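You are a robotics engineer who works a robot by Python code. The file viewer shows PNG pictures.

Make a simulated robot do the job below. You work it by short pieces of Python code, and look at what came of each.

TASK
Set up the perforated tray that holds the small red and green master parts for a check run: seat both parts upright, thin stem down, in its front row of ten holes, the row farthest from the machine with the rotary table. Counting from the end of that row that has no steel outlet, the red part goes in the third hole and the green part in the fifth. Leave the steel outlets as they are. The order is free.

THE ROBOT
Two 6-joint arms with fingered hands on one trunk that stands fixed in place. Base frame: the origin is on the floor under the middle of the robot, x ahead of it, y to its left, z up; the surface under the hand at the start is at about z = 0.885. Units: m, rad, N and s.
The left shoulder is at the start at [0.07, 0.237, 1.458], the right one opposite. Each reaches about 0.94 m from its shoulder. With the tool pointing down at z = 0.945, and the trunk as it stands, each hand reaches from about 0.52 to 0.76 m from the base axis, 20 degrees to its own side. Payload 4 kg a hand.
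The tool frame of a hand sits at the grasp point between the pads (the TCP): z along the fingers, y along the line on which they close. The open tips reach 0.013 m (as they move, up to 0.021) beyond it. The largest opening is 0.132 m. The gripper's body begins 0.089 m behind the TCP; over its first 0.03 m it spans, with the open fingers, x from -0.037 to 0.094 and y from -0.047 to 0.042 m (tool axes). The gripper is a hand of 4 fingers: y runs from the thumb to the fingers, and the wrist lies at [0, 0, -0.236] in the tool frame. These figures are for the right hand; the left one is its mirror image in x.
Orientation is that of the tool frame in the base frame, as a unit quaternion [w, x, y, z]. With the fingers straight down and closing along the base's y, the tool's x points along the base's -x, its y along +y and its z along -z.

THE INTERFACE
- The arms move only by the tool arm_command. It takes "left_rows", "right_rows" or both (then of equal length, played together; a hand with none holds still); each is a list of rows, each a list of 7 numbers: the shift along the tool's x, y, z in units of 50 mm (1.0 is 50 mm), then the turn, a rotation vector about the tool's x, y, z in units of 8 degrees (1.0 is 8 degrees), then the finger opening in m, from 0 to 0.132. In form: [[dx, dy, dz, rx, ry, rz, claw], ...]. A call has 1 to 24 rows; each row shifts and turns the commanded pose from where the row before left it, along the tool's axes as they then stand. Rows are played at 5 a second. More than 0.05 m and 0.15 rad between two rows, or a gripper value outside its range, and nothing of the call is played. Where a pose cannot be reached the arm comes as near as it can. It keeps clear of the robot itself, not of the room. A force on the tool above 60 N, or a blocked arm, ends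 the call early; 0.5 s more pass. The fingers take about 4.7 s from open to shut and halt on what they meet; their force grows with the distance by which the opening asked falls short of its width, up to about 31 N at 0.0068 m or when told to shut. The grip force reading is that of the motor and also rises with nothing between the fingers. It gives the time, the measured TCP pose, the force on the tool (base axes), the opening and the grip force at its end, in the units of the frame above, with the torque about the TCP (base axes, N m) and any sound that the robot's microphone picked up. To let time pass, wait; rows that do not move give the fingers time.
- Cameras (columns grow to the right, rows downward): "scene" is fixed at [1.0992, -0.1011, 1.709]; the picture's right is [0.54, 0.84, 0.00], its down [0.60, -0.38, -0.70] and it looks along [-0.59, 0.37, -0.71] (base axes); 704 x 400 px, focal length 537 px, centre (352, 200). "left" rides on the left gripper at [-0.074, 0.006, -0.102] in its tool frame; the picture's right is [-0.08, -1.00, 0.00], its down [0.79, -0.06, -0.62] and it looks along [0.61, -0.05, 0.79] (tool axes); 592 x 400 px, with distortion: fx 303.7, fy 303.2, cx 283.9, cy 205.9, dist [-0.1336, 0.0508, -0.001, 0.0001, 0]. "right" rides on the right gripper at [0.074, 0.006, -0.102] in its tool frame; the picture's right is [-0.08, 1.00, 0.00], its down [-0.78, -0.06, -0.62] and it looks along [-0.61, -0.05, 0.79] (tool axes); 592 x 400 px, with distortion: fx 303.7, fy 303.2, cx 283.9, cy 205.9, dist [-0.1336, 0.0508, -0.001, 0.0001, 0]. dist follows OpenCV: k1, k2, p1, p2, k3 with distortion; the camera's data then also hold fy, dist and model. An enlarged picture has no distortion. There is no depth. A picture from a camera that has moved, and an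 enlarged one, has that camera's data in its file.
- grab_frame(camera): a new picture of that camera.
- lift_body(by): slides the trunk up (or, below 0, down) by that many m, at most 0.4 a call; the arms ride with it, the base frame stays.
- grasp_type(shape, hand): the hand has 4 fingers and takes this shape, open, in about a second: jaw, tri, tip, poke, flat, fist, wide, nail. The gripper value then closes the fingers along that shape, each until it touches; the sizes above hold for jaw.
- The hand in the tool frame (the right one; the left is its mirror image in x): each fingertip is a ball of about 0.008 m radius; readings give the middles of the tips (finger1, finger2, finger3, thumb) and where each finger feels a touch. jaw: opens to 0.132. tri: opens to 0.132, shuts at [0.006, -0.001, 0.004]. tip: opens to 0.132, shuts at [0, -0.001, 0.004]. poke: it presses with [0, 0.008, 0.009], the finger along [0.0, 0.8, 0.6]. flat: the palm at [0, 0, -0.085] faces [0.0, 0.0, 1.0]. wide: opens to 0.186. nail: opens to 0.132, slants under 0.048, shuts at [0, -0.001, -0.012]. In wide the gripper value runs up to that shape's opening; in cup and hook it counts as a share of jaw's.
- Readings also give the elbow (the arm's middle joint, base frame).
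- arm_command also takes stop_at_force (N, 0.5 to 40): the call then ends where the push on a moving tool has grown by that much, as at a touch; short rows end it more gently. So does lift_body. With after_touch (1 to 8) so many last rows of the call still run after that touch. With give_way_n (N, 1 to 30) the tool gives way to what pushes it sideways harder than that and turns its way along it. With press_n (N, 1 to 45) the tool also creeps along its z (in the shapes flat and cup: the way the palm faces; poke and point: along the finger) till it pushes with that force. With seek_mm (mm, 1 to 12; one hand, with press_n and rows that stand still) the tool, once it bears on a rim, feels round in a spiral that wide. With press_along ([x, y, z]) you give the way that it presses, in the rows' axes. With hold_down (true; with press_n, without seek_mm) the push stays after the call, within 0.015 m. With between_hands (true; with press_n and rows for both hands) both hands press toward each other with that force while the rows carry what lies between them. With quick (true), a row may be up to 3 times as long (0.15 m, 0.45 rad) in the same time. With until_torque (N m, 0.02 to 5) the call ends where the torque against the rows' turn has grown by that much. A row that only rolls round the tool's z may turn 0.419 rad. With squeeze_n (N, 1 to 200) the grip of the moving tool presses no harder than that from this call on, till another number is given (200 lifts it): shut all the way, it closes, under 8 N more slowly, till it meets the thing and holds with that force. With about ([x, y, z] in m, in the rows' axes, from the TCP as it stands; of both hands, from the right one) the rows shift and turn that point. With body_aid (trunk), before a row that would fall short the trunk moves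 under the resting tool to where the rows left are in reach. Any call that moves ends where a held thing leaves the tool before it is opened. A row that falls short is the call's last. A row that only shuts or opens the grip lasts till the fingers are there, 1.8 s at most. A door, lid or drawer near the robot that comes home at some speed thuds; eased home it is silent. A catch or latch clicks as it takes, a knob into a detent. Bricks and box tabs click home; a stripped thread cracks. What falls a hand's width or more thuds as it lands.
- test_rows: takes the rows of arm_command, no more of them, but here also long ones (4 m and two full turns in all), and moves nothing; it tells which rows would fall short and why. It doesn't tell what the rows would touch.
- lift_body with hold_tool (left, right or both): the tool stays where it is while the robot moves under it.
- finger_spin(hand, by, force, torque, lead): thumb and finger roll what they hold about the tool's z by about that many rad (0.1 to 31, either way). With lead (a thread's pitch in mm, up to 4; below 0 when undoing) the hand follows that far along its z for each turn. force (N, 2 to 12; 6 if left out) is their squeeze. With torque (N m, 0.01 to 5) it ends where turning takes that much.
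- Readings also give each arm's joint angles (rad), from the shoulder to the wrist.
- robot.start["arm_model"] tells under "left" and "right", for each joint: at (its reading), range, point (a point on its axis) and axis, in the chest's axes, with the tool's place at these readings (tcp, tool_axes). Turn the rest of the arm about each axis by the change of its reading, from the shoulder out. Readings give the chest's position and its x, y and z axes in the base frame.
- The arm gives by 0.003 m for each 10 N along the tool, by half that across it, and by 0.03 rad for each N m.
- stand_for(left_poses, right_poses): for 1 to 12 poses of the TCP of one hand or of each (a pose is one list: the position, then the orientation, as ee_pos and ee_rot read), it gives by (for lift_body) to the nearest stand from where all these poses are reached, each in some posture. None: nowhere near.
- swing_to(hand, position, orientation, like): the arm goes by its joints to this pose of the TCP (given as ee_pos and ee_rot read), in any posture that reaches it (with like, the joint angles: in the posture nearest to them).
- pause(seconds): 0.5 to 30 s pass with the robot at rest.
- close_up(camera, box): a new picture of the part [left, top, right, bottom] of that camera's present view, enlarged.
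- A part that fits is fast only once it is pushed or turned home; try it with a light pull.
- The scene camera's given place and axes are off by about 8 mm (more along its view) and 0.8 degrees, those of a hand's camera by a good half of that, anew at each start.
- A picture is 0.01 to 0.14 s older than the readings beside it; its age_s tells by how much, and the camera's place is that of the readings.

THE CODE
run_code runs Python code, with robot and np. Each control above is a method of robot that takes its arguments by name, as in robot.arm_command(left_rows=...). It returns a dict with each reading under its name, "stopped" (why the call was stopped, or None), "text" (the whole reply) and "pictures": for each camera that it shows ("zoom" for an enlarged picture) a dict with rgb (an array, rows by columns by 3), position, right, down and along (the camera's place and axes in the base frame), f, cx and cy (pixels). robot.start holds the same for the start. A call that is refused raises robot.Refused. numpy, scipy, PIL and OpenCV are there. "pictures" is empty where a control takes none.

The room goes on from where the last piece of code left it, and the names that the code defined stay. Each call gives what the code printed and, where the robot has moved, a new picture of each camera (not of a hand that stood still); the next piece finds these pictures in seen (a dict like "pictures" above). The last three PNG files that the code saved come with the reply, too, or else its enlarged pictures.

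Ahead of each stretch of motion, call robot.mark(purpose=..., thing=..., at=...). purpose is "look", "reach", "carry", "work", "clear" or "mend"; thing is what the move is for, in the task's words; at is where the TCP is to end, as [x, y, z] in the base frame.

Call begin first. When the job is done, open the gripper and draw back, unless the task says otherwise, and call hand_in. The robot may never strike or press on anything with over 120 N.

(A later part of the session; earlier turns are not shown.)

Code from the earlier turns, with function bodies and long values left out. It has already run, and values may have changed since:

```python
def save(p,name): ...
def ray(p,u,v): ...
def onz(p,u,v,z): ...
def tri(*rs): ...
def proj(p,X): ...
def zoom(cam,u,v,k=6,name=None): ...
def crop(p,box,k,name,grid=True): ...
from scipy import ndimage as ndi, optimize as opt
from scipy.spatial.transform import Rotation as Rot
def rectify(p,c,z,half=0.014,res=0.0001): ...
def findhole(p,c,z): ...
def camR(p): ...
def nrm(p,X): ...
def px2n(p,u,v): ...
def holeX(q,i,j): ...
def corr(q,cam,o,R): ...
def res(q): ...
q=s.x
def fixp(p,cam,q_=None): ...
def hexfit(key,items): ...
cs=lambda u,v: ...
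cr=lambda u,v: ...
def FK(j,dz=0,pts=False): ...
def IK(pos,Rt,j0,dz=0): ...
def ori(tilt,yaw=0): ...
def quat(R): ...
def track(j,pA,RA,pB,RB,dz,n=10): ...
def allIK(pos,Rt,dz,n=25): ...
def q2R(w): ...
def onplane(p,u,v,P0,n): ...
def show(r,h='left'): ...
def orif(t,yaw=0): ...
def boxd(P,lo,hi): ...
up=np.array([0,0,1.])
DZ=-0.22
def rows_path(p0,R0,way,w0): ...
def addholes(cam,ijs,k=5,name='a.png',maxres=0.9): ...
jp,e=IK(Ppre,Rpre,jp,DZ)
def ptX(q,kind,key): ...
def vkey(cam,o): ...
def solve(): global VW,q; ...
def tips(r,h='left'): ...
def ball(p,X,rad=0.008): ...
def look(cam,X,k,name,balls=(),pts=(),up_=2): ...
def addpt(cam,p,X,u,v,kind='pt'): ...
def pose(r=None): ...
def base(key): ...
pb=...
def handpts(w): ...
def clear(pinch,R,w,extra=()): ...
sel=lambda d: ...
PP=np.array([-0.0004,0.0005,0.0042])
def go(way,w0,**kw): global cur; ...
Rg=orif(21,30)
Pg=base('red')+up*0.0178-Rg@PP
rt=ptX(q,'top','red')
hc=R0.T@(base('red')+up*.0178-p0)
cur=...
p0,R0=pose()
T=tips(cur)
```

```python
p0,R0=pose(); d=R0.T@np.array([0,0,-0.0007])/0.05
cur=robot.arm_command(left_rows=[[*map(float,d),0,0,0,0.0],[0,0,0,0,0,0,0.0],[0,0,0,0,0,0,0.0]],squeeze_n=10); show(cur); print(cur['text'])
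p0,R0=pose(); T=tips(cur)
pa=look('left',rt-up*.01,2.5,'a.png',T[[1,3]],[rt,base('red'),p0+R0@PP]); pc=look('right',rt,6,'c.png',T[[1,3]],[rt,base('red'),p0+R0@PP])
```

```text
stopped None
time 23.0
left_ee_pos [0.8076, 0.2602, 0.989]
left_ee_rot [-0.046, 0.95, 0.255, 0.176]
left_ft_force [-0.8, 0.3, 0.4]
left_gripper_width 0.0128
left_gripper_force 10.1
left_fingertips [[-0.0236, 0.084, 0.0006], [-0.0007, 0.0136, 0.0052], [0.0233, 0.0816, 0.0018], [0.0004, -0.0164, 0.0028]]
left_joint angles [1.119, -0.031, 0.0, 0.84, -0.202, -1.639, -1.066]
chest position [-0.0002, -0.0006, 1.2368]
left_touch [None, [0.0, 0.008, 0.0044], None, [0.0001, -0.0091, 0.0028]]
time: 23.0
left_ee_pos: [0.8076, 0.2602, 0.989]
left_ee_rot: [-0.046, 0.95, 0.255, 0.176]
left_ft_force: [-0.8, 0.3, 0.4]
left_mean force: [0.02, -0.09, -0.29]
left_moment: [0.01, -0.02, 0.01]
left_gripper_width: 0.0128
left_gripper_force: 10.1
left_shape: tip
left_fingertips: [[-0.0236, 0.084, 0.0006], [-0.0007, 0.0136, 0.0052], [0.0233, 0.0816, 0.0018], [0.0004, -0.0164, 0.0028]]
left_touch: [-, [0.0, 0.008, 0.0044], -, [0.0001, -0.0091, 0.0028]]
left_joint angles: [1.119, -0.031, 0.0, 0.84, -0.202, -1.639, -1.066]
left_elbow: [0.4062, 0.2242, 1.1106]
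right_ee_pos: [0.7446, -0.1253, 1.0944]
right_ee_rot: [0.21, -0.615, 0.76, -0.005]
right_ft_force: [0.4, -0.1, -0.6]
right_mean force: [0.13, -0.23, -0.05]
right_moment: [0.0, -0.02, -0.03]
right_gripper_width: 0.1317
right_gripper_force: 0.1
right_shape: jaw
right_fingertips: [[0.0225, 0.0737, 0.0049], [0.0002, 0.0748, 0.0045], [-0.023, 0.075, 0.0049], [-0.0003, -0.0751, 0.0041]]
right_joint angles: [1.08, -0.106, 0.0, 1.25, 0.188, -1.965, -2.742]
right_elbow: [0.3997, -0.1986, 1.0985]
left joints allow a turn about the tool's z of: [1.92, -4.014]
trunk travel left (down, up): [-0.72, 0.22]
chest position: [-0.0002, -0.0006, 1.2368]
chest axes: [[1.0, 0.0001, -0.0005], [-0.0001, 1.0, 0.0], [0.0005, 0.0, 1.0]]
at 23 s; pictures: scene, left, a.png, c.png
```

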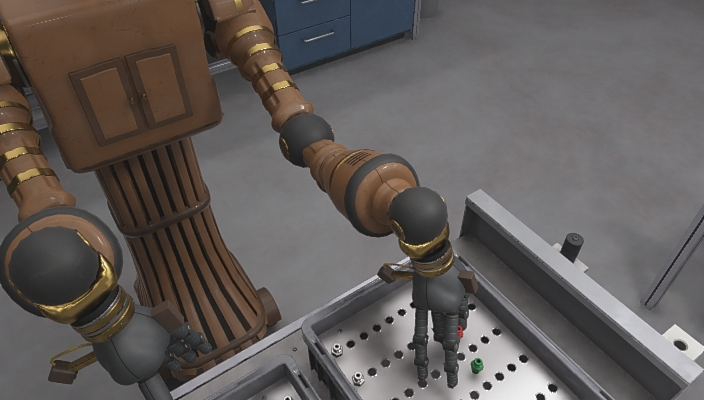

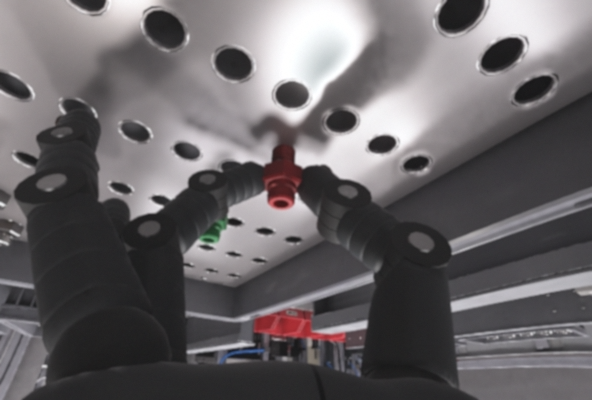

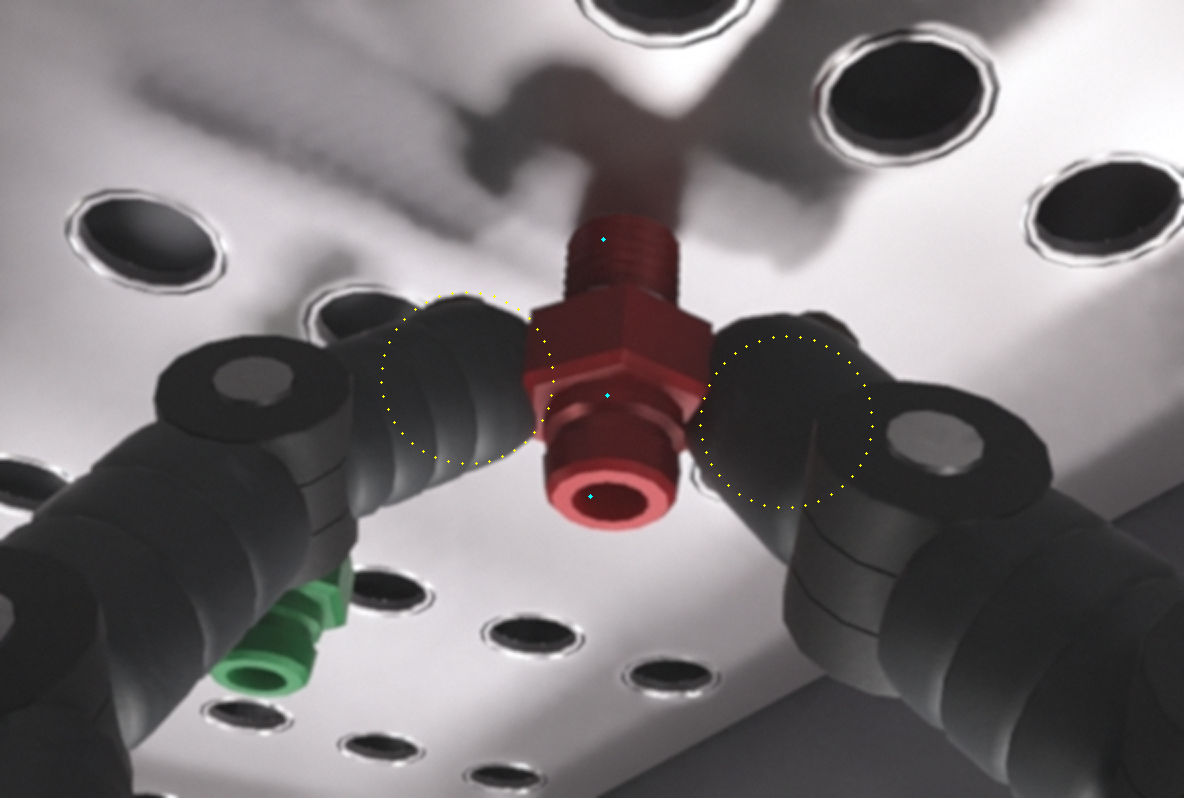

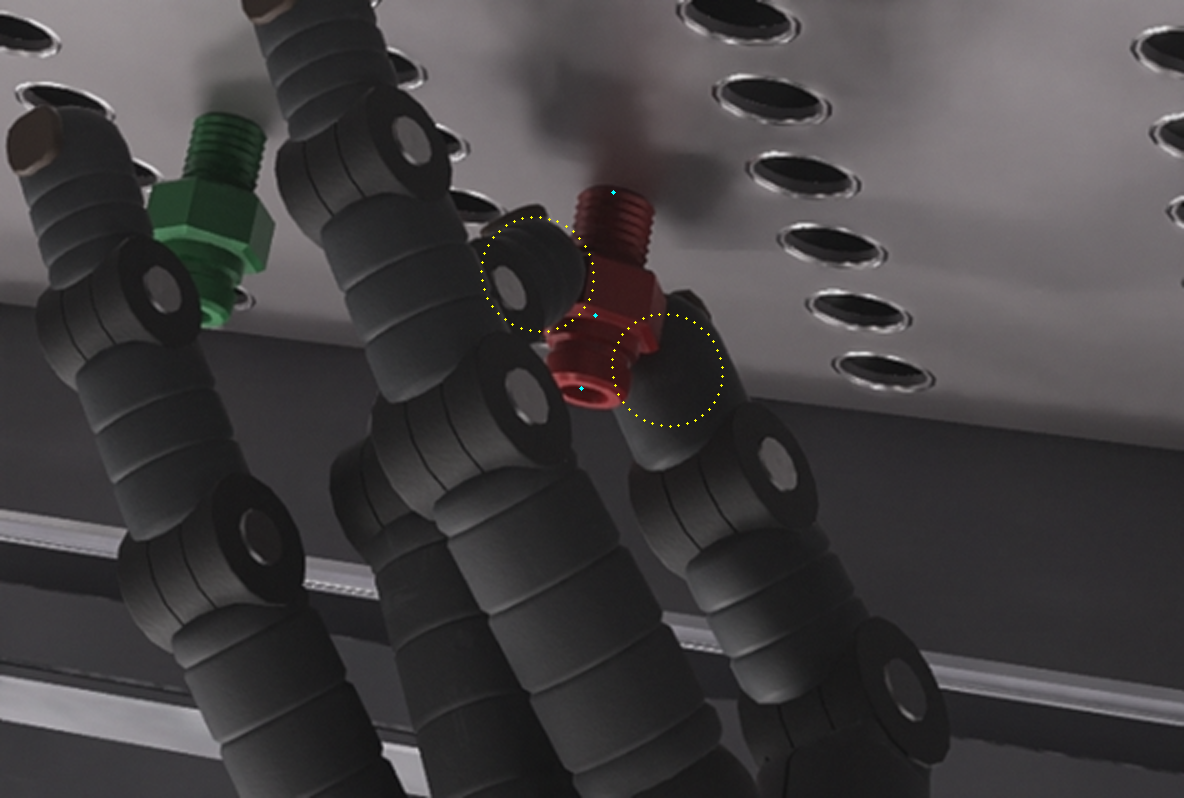

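```python
h2=lambda a:((a[0]+.5)/2-.5,(a[1]+.5)/2-.5)
def tri2(pa,a,pc,b,c1='left',c2='right'): return tri(ray(fixp(pa,c1),*h2(a)),ray(fixp(pc,c2),*h2(b)))
top,e1=tri2(pa,(609,501),pc,(587,394)); bot,e2=tri2(pa,(623,244),pc,(615,195))
print(top,e1,bot,e2,top-bot); BT=R0.T@(bot-p0); print('bottom in tool',BT,R0.T@(top-p0))
_hp=handpts
SPARE='tight'
def handpts(w):
    out,pp=_hp(w)
    if SPARE=='tight':
        for n,x in (('f1',-.0235),('f3',.0235)):
            c=[(x,.033,-.088,.0115),(x,.057,-.047,.0115),(x,.074,-.017,.010),(x,.083,.001,.008)]
            out[n]=np.vstack([np.linspace(c[k],c[k+1],10) for k in range(3)])
    return out,pp
for yaw in (12,15,18,21): print(yaw,clear(holeX(q,0,2)+up*.014,orif(21,yaw),.016))
Rp=orif(21,17); Pp=holeX(q,0,2)+up*0.005-Rp@BT
way=[(p0+[-.002,0,.010],Rg,0,2),(p0+[-.015,0,.018],orif(21,28),0,2),(Pp+[.010,0,.013],orif(21,18),0,5),(Pp+[.001,0,.006],Rp,0,2),(Pp,Rp,0,2)]
pA,RA=p0,R0
for pB,RB,_,n in way:
    print(pB,[min(clear(pA+(pB-pA)*s_+RB@[0,0,.0045],RB,.016,[(base('green'),.03)]).values()) for s_ in (.25,.5,.75,1)]); pA=pB
```

```text
[0.8084 0.2608 0.9966] [2.906807341809294e-05, 2.90680734181115e-05] [0.809  0.2616 0.9657] [7.022582685835746e-05, 7.022582685837371e-05] [-0.0007 -0.0008  0.0309]
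bottom in tool [-0.0065 -0.0005  0.0225] [ 0.0036 -0.0001 -0.0067]
12 {'f2': 25.3, 'th': 9.8, 'f1': 0.8, 'f3': 17.7, 'palm': 42.3, 'cam': 45.9}
15 {'f2': 27.7, 'th': 8.1, 'f1': 0.8, 'f3': 17.7, 'palm': 42.2, 'cam': 45.2}
18 {'f2': 30.0, 'th': 6.5, 'f1': 0.8, 'f3': 17.7, 'palm': 42.2, 'cam': 44.2}
21 {'f2': 32.3, 'th': 5.0, 'f1': 0.8, 'f3': 17.7, 'palm': 42.2, 'cam': 43.3}
[0.8056 0.2602 0.999 ] [7.8, 10.3, 12.8, 15.3]
[0.7926 0.2602 1.007 ] [17.3, 19.3, 21.3, 23.3]
[0.7297 0.2666 1.0076] [23.5, 23.7, 23.8, 24.0]
[0.7207 0.2666 1.0006] [22.2, 20.5, 18.7, 16.4]
[0.7197 0.2666 0.9946] [15.4, 14.0, 12.5, 11.0]
at 23 s; pictures: none, as the robot has not moved
```

```python
robot.mark(purpose='carry',thing='red master part',at=(Pp-up*.01).tolist())
go(way,0.0)
def check(j,k1=6):
    global pa,pb,pc,p0,R0
    p0,R0=pose(); Hc=holeX(q,0,j); b=p0+R0@BT; print('bottom - hole mm',((b-Hc)*1000).round(1))
    pa=look('left',b+up*.015,2.5,'a.png',pts=[b,Hc]); pb=look('scene',b+up*.01,6,'b.png',pts=[b,Hc]); pc=look('right',b+up*.012,6,'c.png',pts=[b,Hc])
check(2)
```

```text
stopped None
time 25.9
left_ee_pos [0.7195, 0.2663, 0.9953]
left_ee_rot [-0.031, 0.972, 0.146, 0.184]
left_ft_force [-0.3, -0.1, 0.4]
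left_gripper_width 0.0128
left_gripper_force 10.0
left_fingertips [[-0.0231, 0.0794, 0.0035], [-0.0007, 0.0136, 0.0052], [0.0227, 0.0806, 0.0031], [0.0004, -0.0164, 0.0028]]
left_joint angles [0.831, 0.007, 0.0, 1.44, -0.112, -1.911, -1.333]
chest position [-0.0002, -0.0007, 1.2368]
left_touch [None, [0.0001, 0.0082, 0.0049], None, [0.0004, -0.0089, 0.0031]]
err mm [-0.2 -0.3  0.7] deg [ 0.5  -0.36  0.15]
bottom - hole mm [-0.1 -0.1  5.7]
at 26 s; pictures: scene, left, a.png, b.png, c.png
```

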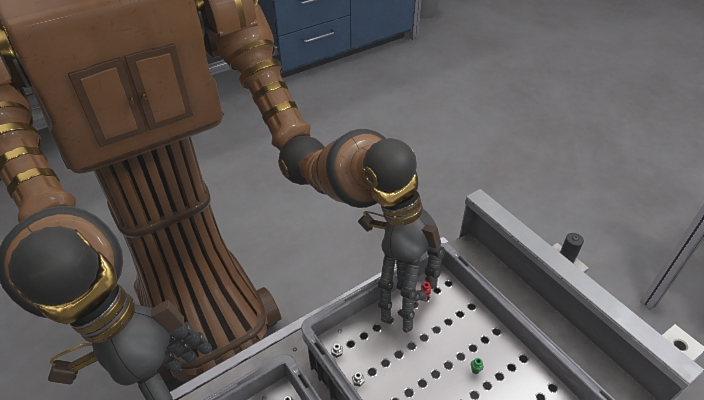

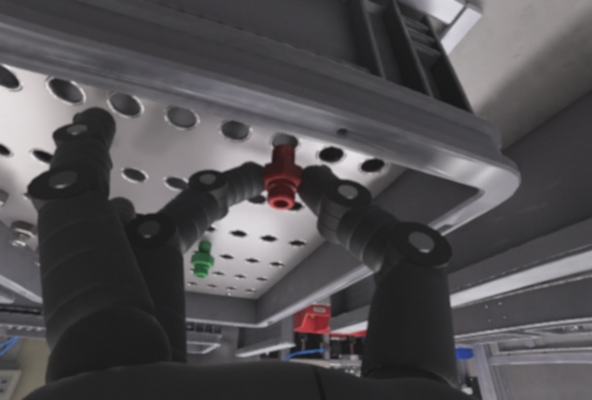

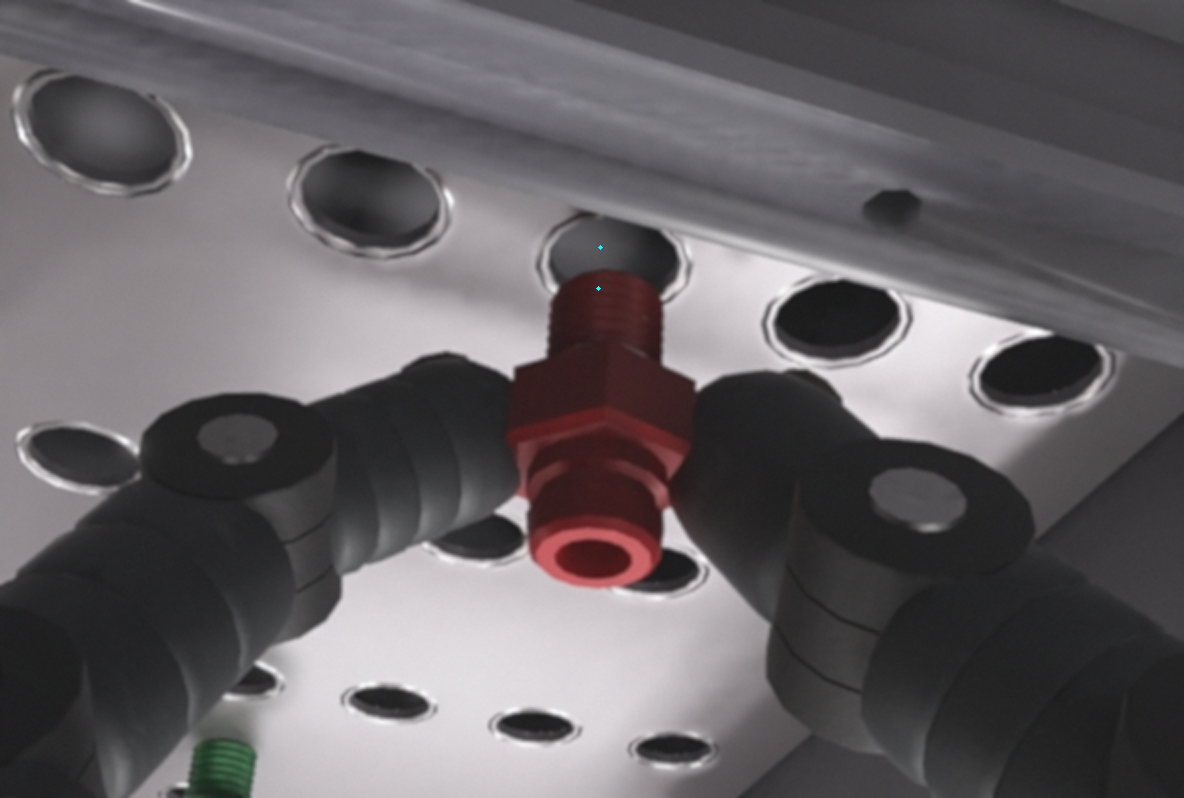

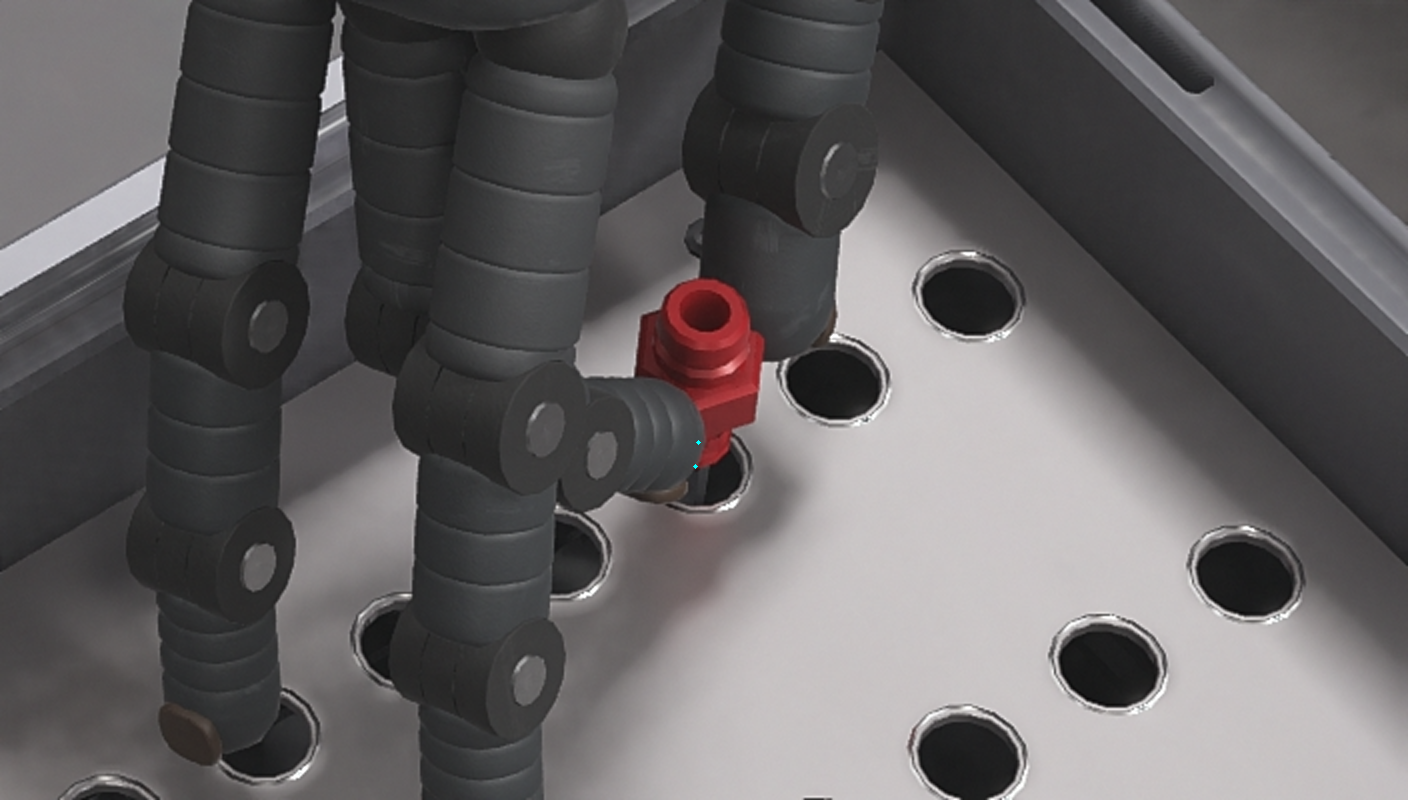

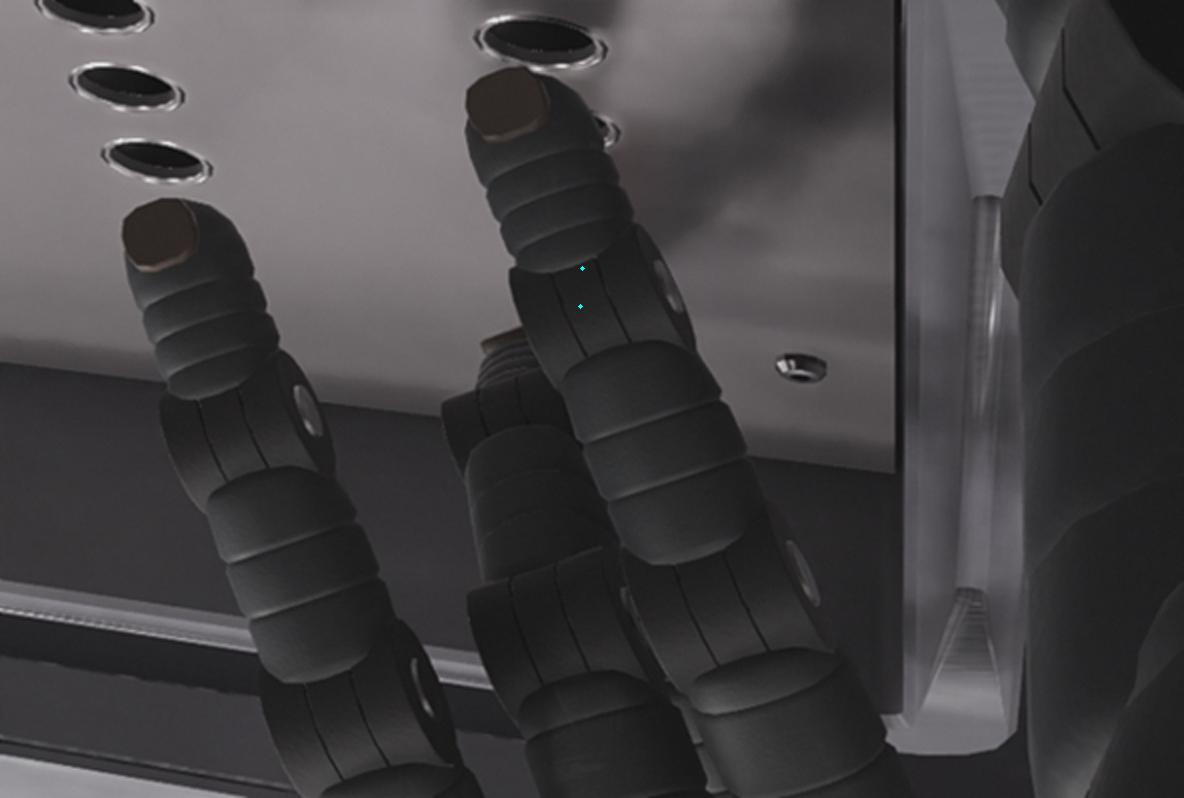

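```python
def pnp(p,items):
    pf=fixp(p,'left'); o=np.array(pf['position']); R=camR(pf)
    def mk(x):
        R2=R@Rot.from_rotvec(x[3:]).as_matrix(); p2=dict(pf); p2.update(position=o+x[:3],right=R2[:,0],down=R2[:,1],along=R2[:,2]); return p2
    X=np.array([holeX(q,*ij) for ij,_ in items]); uv=np.array([h2(a) for _,a in items])
    s=opt.least_squares(lambda x:np.r_[(proj(mk(x),X)-uv).ravel()/0.6,x[:3]/0.001,x[3:]/0.003],np.zeros(6),x_scale=.001)
    print('pnp',s.x,np.abs(s.fun).max()); return mk(s.x)
pl_=pnp(pa,[((0,4),(102,132)),((0,3),(370,199)),((0,2),(614,261)),((0,1),(838,319)),((0,0),(1043,372)),((1,2),(388,703)),((1,1),(535,726)),((1,0),(673,749))])
top,e=tri(ray(pl_,*h2((594,557))),ray(fixp(pb,'scene'),*h2((706,310)))); Hc=holeX(q,0,2)
print('top-hole',(top-Hc)*1000,e)
print('scene holes',[(onz(fixp(pb,'scene'),*h2(a),q[20])-holeX(q,*ij))*1000 for ij,a in (((0,0),(968,296)),((0,1),(834,380)),((1,0),(1245,574)))])
o,d=ray(pl_,*h2((606,298)))
ts=np.linspace(.12,.17,501); L=np.linalg.norm(o+np.outer(ts,d)-top,axis=1); k=np.where((L[:-1]<q[28])&(L[1:]>=q[28]))[0][0]
print('bottom-hole',(o+ts[k]*d-Hc)*1000)
print('f1 tip height',(tips(cur)[0]-Hc)*1000,'thumb',(tips(cur)[3]-Hc)*1000)
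```

```text
pnp [ 0.0365 -0.0185  0.0046  0.1822  0.2055  0.037 ] 68.51259152092705
top-hole [-0.0115 -4.4455 36.925 ] [0.0024733519598153777, 0.0024733519598152346]
scene holes [array([-0.1378, -0.0422,  0.    ]), array([0.0147, 0.0724, 0.    ]), array([-0.1206, -0.0387,  0.    ])]
bottom-hole [-3.9342 -3.7579  7.131 ]
f1 tip height [  2.1774 -83.1238  16.7642] thumb [-5.4145 14.728  26.6518]
at 26 s; pictures: none, as the robot has not moved
```

```python
ALL=[(i,j) for i in range(6) for j in range(10)]
def pnp2(p,pts):
    uv=proj(fixp(p,'left'),np.array([holeX(q,*ij) for ij in ALL]))
    it=[(ALL[np.argmin(np.linalg.norm(uv-h2(a),axis=1))],a) for a in pts]; print([i for i,_ in it]); return pnp(p,it)
def relmeas(j,holes,ltop,lbot,stop):
    pl_=pnp2(pa,holes); Hc=holeX(q,0,j)
    top,e=tri(ray(pl_,*h2(ltop)),ray(fixp(pb,'scene'),*h2(stop)))
    o,d=ray(pl_,*h2(lbot)); ts=np.linspace(.12,.18,601); L=np.linalg.norm(o+np.outer(ts,d)-top,axis=1); k=np.where((L[:-1]<q[28])&(L[1:]>=q[28]))[0][0]
    bot=o+ts[k]*d; print('top-hole',(top-Hc)*1000,e[0],'bottom-hole',(bot-Hc)*1000); return top,bot
top,bot=relmeas(2,[(102,132),(370,199),(614,261),(838,319),(1043,372),(388,703),(535,726),(673,749)],(594,557),(606,298),(706,310))
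print('scene bottom pred',(proj(fixp(pb,'scene'),np.array([bot+.0056*np.array([np.cos(a),np.sin(a),0]) for a in np.radians([-30,0,30,60])]))+.5)*2)
crop(pb,(310,130,400,270),7,'a.png')
```

```text
[(0, 4), (0, 3), (0, 2), (0, 1), (0, 0), (2, 2), (2, 1), (2, 0)]
pnp [ 0.0008 -0.0014 -0.0022  0.0003  0.0005  0.0005] 2.185957160208575
top-hole [-1.1174 -1.4593 36.3869] 6.941001476732335e-05 bottom-hole [-1.3163 -1.2675  6.302 ]
scene bottom pred [[692.3069 471.1326]
 [711.6401 465.8016]
 [724.2354 452.8874]
 [726.7296 435.9044]]
at 26 s; pictures: a.png
```

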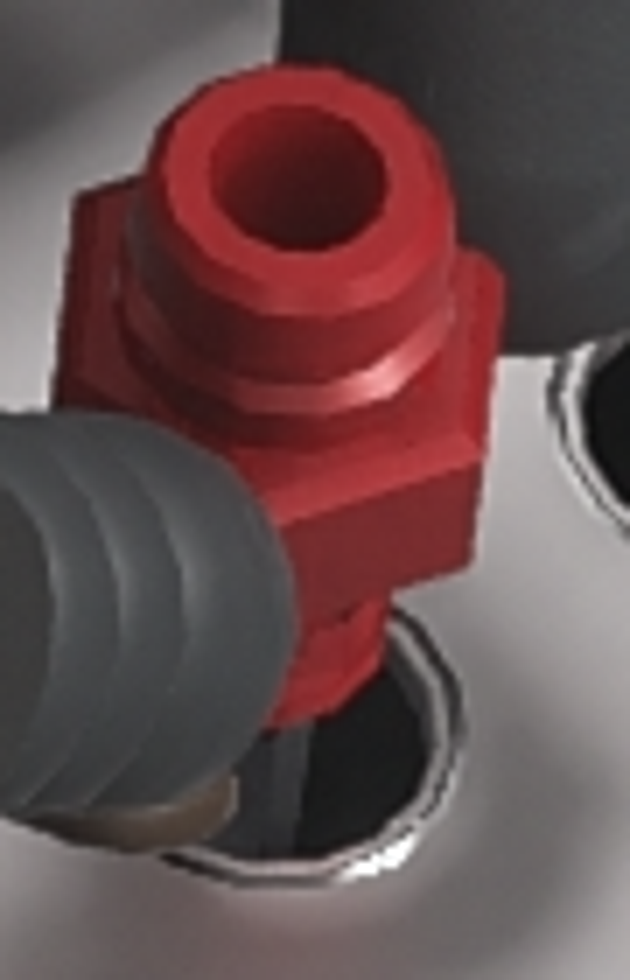

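```python
def relmove(dbot,rotv,n,w=0.0,w0=None,bt=None,**kw):
    p0,R0=pose(); bt=BT if bt is None else bt
    R1=Rot.from_rotvec(np.radians(rotv)).as_matrix()@R0
    return go([(p0+R0@bt+np.array(dbot)-R1@bt,R1,w,n)],w if w0 is None else w0,**kw)
lean=np.array([np.cos(np.radians(17)),np.sin(np.radians(17)),0])
relmove([.0012,.0013,-.0043],-3.0*lean,3)
check(2); print('f1',(tips(cur)[0]-holeX(q,0,2))*1000)
```

```text
stopped None
time 26.9
left_ee_pos [0.7212, 0.2681, 0.9913]
left_ee_rot [-0.004, 0.971, 0.151, 0.185]
left_ft_force [-0.2, -0.4, -1.3]
left_gripper_width 0.0128
left_gripper_force 9.9
left_fingertips [[-0.0231, 0.0794, 0.0035], [-0.0007, 0.0136, 0.0052], [0.0227, 0.0806, 0.0031], [0.0004, -0.0164, 0.0028]]
left_joint angles [0.82, 0.038, 0.0, 1.447, -0.031, -1.899, -1.3]
chest position [-0.0002, -0.0007, 1.2369]
left_touch [None, [-0.0004, 0.0081, 0.0051], None, [0.0005, -0.0091, 0.0034]]
err mm [ 0.9 -0.7  0.3] deg [-0.22  0.28 -0.01]
bottom - hole mm [1.9 0.4 1.7]
f1 [  3.9836 -81.8637  17.2348]
at 27 s; pictures: scene, left, a.png, b.png, c.png
```

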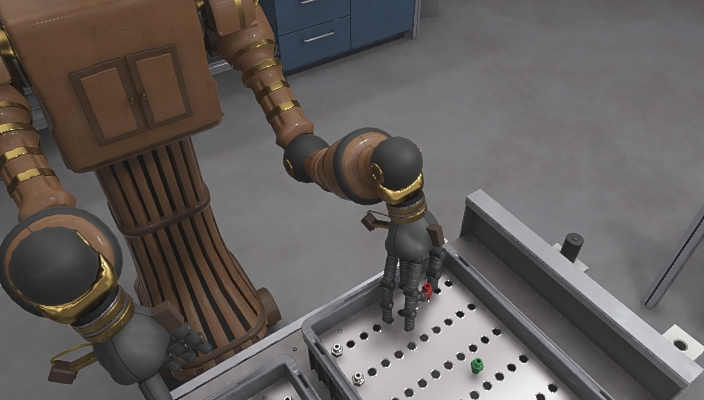

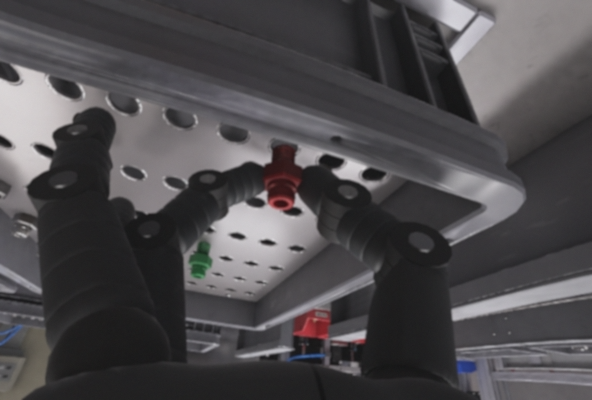

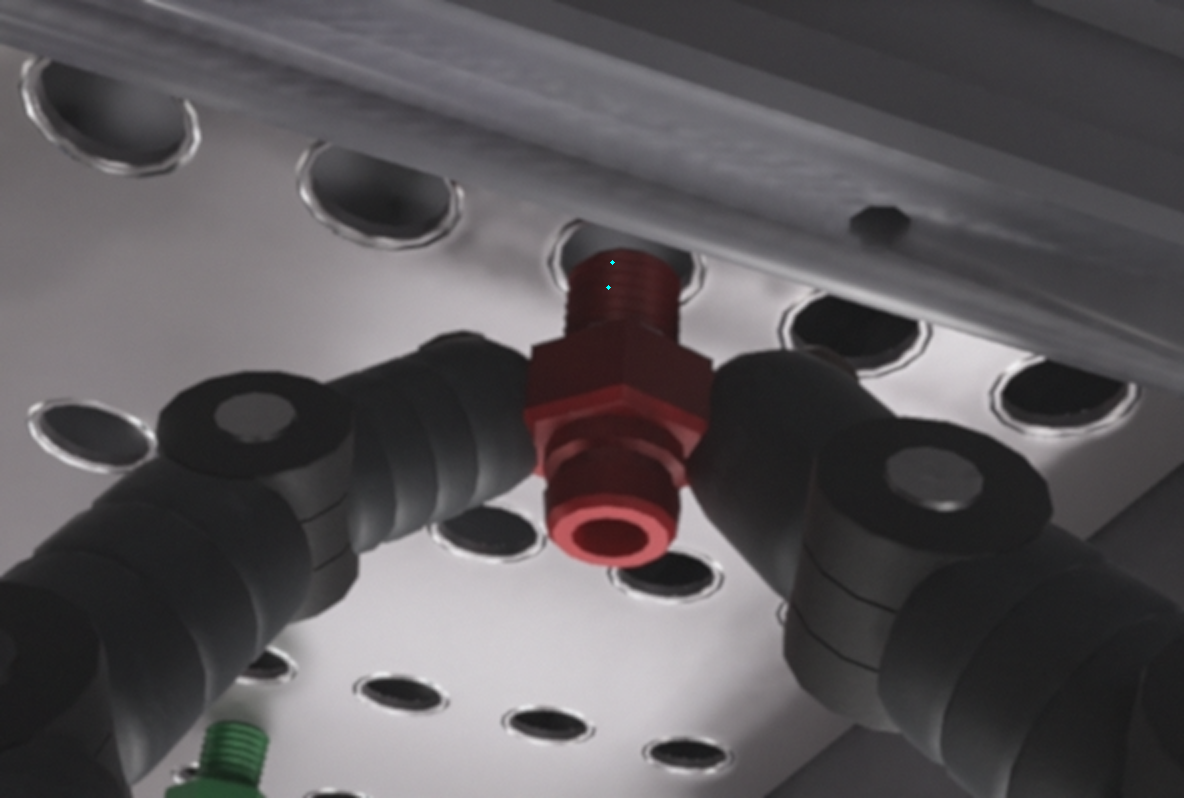

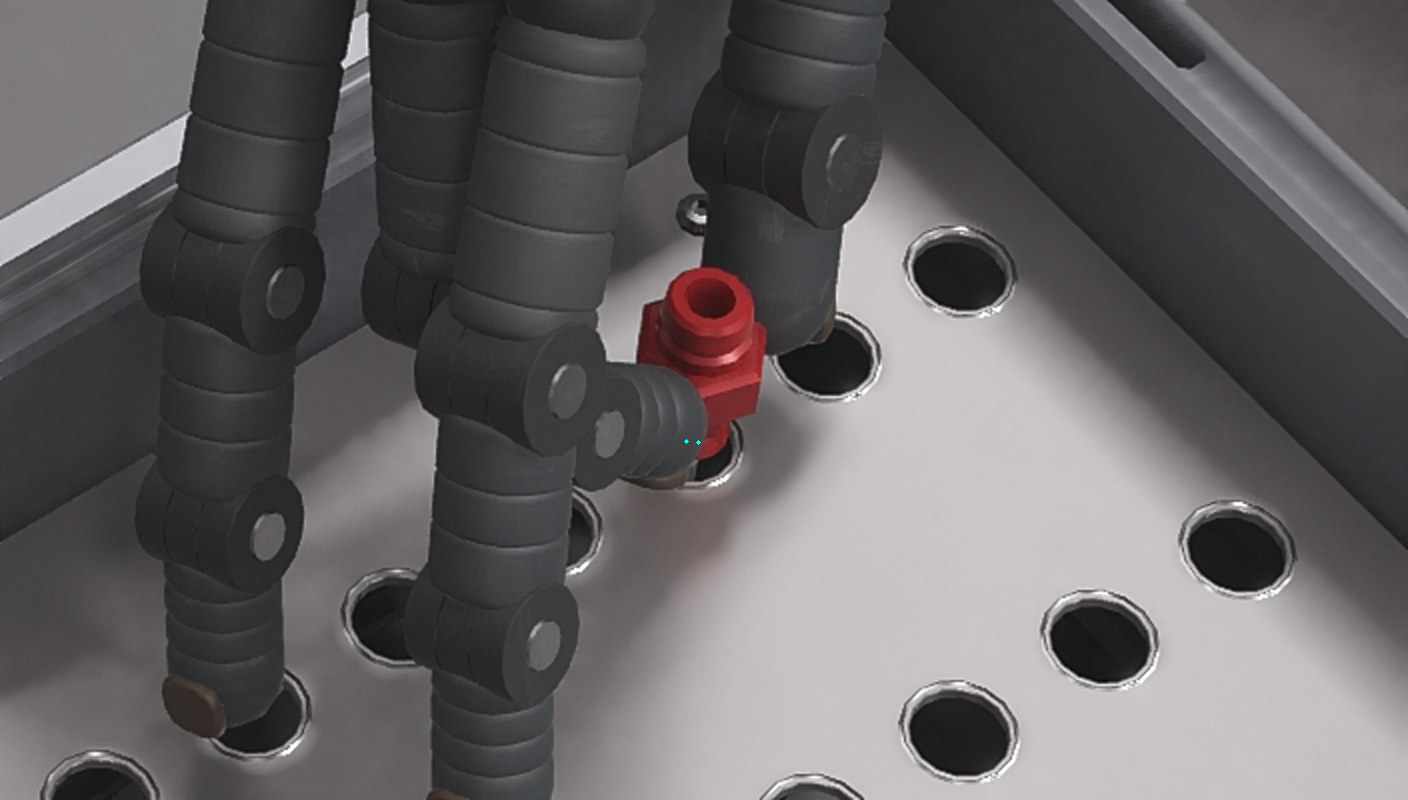

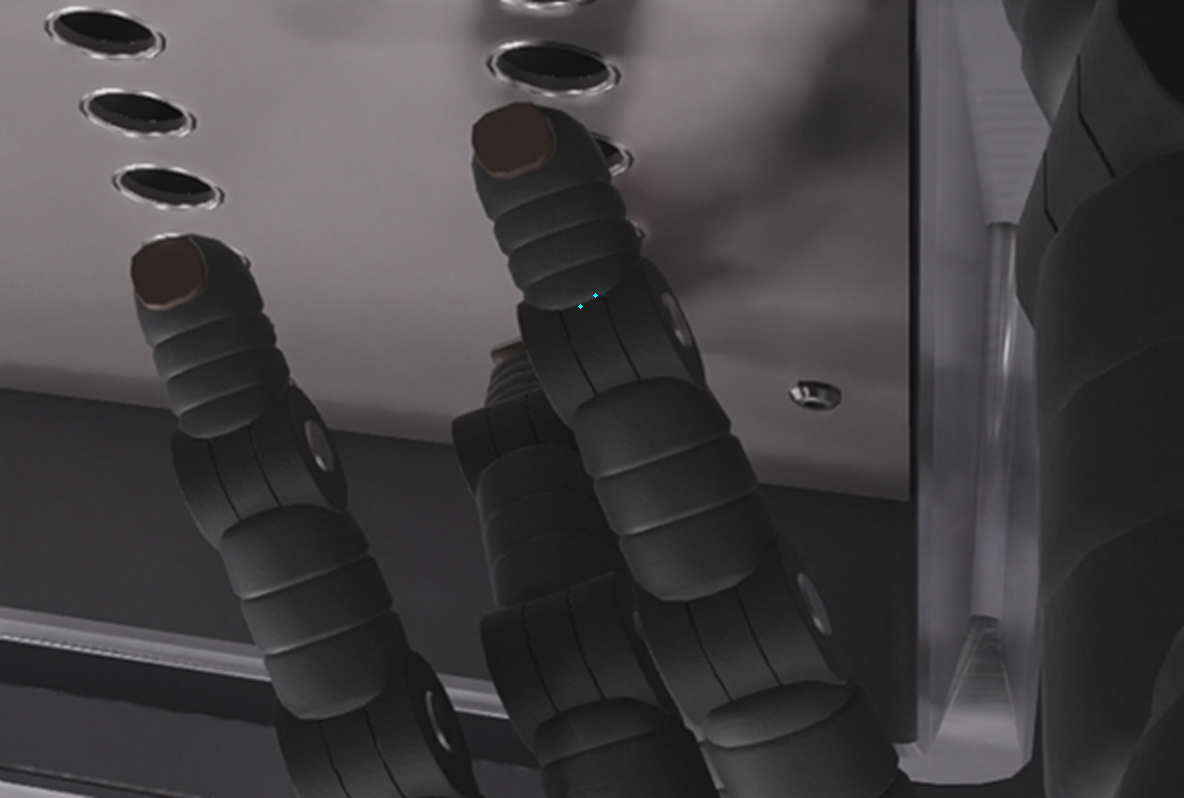

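```python
top,bot=relmeas(2,[(111,112),(380,192),(626,265),(855,331),(1064,393),(92,435),(487,532),(666,576),(401,693),(548,724),(688,754)],(611,536),(623,277),(710,298))
Hc=holeX(q,0,2); off=bot-Hc
if np.linalg.norm(off[:2])<0.0008:
    ax=(top-bot)/np.linalg.norm(top-bot); D=off[2]+0.0062
    relmove(-ax*D*np.array([.6,.6,1])-np.r_[off[:2],0]*.7,[0,0,0],5,stop_at_force=3)
    check(2); print('f1',(tips(cur)[0]-holeX(q,0,2))*1000)
```

```text
[(0, 4), (0, 3), (0, 2), (0, 1), (0, 0), (1, 4), (1, 2), (1, 1), (2, 2), (2, 1), (2, 0)]
pnp [ 0.0006 -0.0016 -0.0005 -0.0013  0.0011 -0.0007] 1.5902893161162777
top-hole [-0.6492  0.939  32.2664] 2.1918458346127314e-05 bottom-hole [-0.5429 -0.4367  2.2513]
stopped None
time 28.5
left_ee_pos [0.7214, 0.2672, 0.9829]
left_ee_rot [-0.004, 0.971, 0.151, 0.186]
left_ft_force [0.1, 0.4, 2.1]
left_gripper_width 0.0128
left_gripper_force 10.0
left_fingertips [[-0.0231, 0.0794, 0.0035], [-0.0007, 0.0136, 0.0052], [0.0227, 0.0806, 0.0031], [0.0004, -0.0164, 0.0028]]
left_joint angles [0.806, 0.037, 0.0, 1.443, -0.031, -1.881, -1.3]
chest position [-0.0006, -0.0007, 1.2369]
left_touch [None, [-0.0001, 0.0082, 0.0052], None, [-0.0017, -0.0118, 0.0057]]
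err mm [-0.2 -1.   0. ] deg [ 0.02 -0.11 -0.  ]
bottom - hole mm [ 2.1 -0.5 -6.7]
f1 [  4.1981 -82.7614   8.8181]
at 28 s; pictures: scene, left, a.png, b.png, c.png
```

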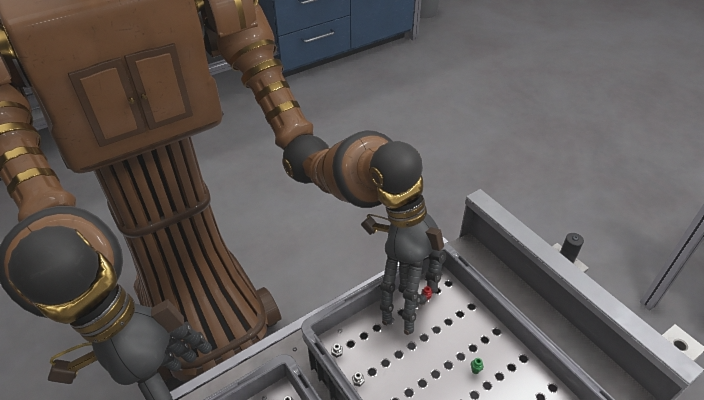

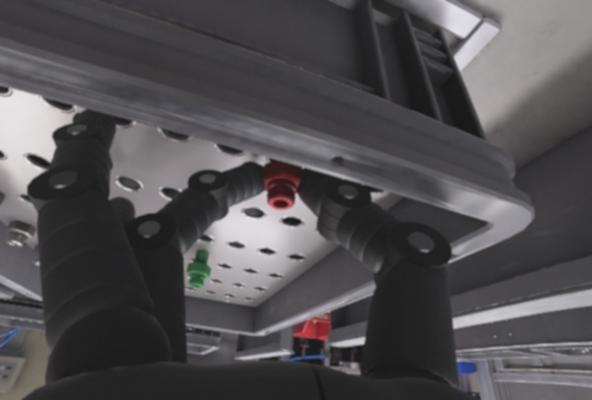

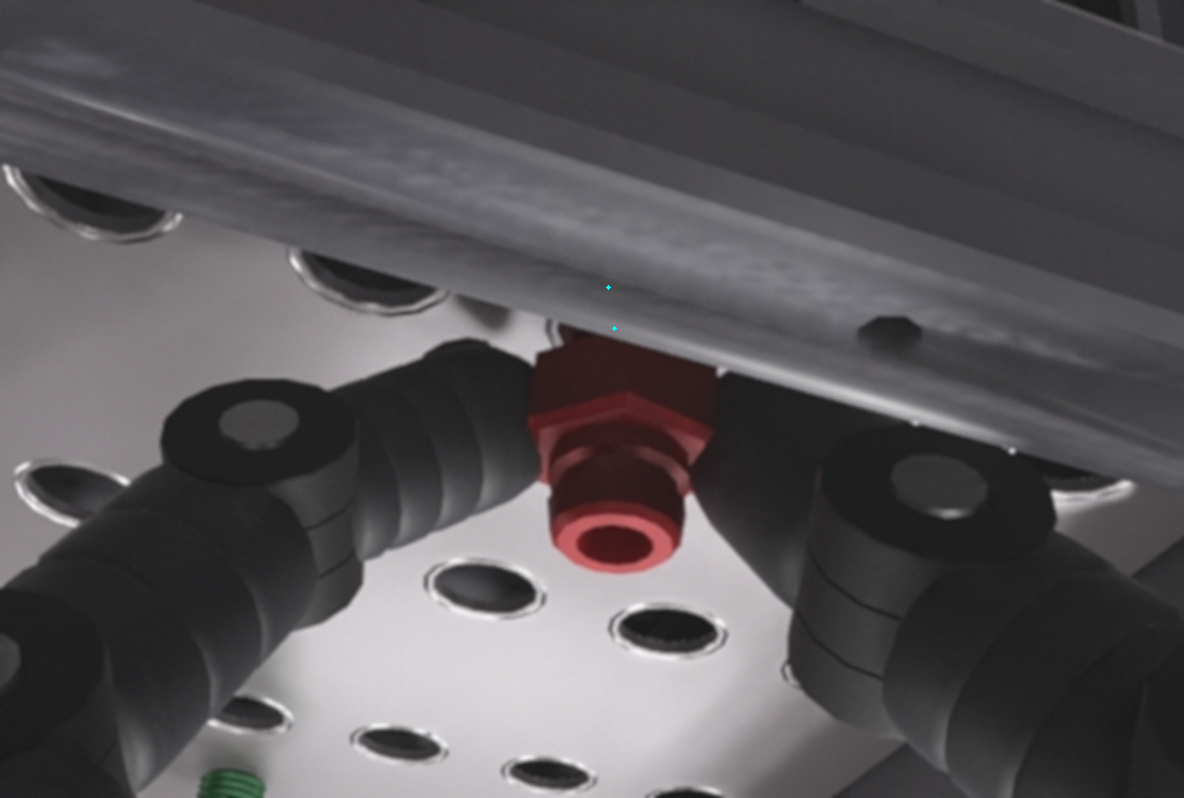

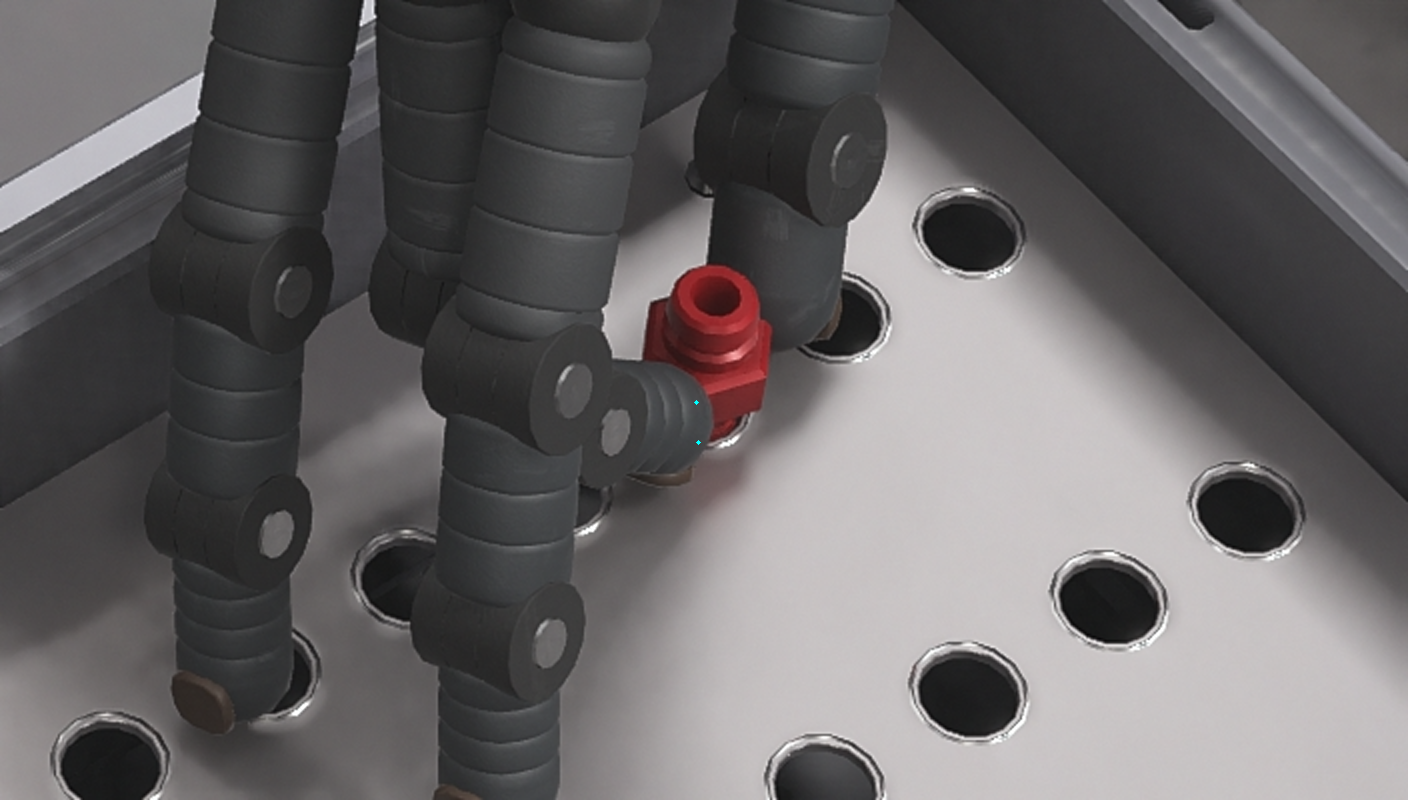

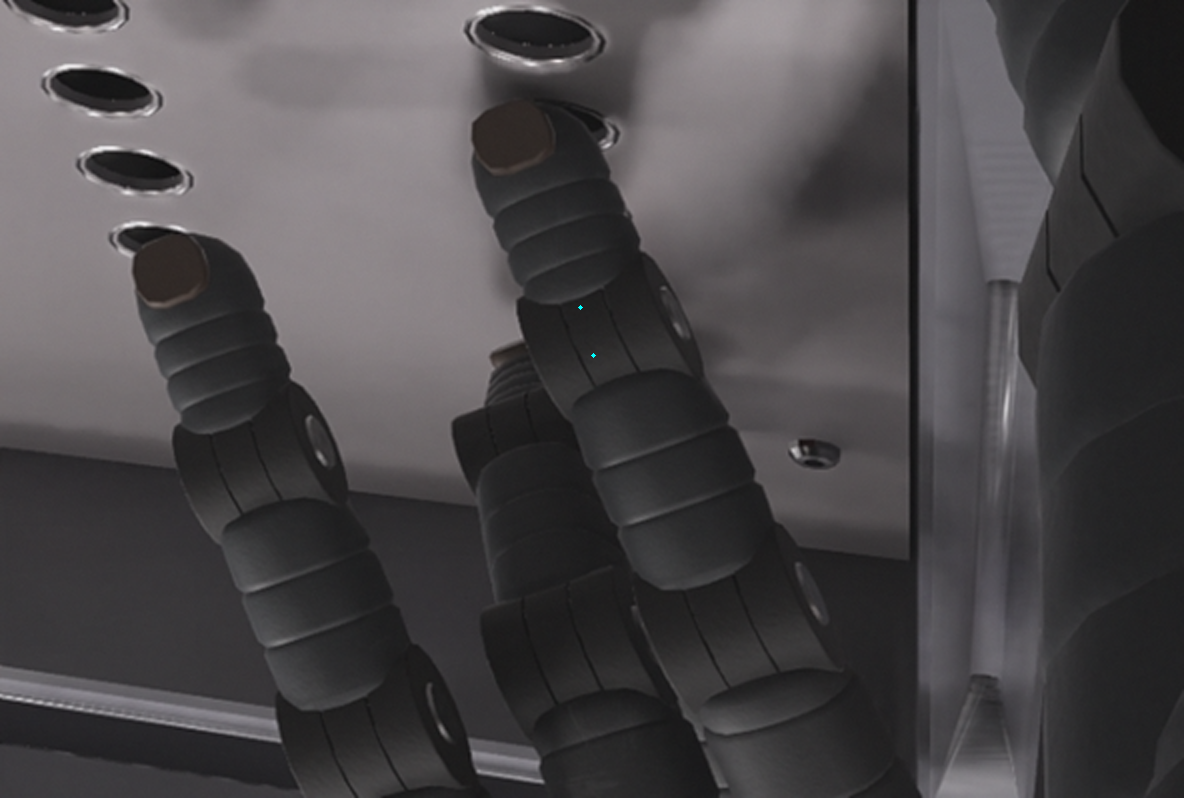

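```python
p0,R0=pose(); robot.mark(purpose='clear',thing='red master part',at=(p0+up*.001).tolist())
d=R0.T@np.array([0,0,0.0005])/0.05
cur=robot.arm_command(left_rows=[[*map(float,d),0,0,0,0.030],[0,0,0,0,0,0,0.030],[0,0,0,0,0,0,0.030]]); show(cur)
p0,R0=pose(); Hc=holeX(q,0,2)
pa=look('left',Hc+up*.01,2.5,'a.png',pts=[Hc+up*.018,Hc]); pb=look('scene',Hc+up*.01,6,'b.png',pts=[Hc+up*.018,Hc])
```

```text
stopped None
time 30.4
left_ee_pos [0.7217, 0.2685, 0.9832]
left_ee_rot [-0.004, 0.971, 0.15, 0.186]
left_ft_force [3.3, -0.9, 2.2]
left_gripper_width 0.0319
left_gripper_force 0.0
left_fingertips [[-0.0233, 0.1028, -0.0118], [0.0006, 0.0226, 0.0042], [0.0226, 0.1018, -0.012], [0.0005, -0.0256, 0.0028]]
left_joint angles [0.808, 0.037, 0.0, 1.44, -0.03, -1.88, -1.302]
chest position [-0.0001, -0.0009, 1.2369]
left_touch [None, None, None, [-0.0061, -0.0287, 0.0138]]
at 30 s; pictures: scene, left, a.png, b.png
```

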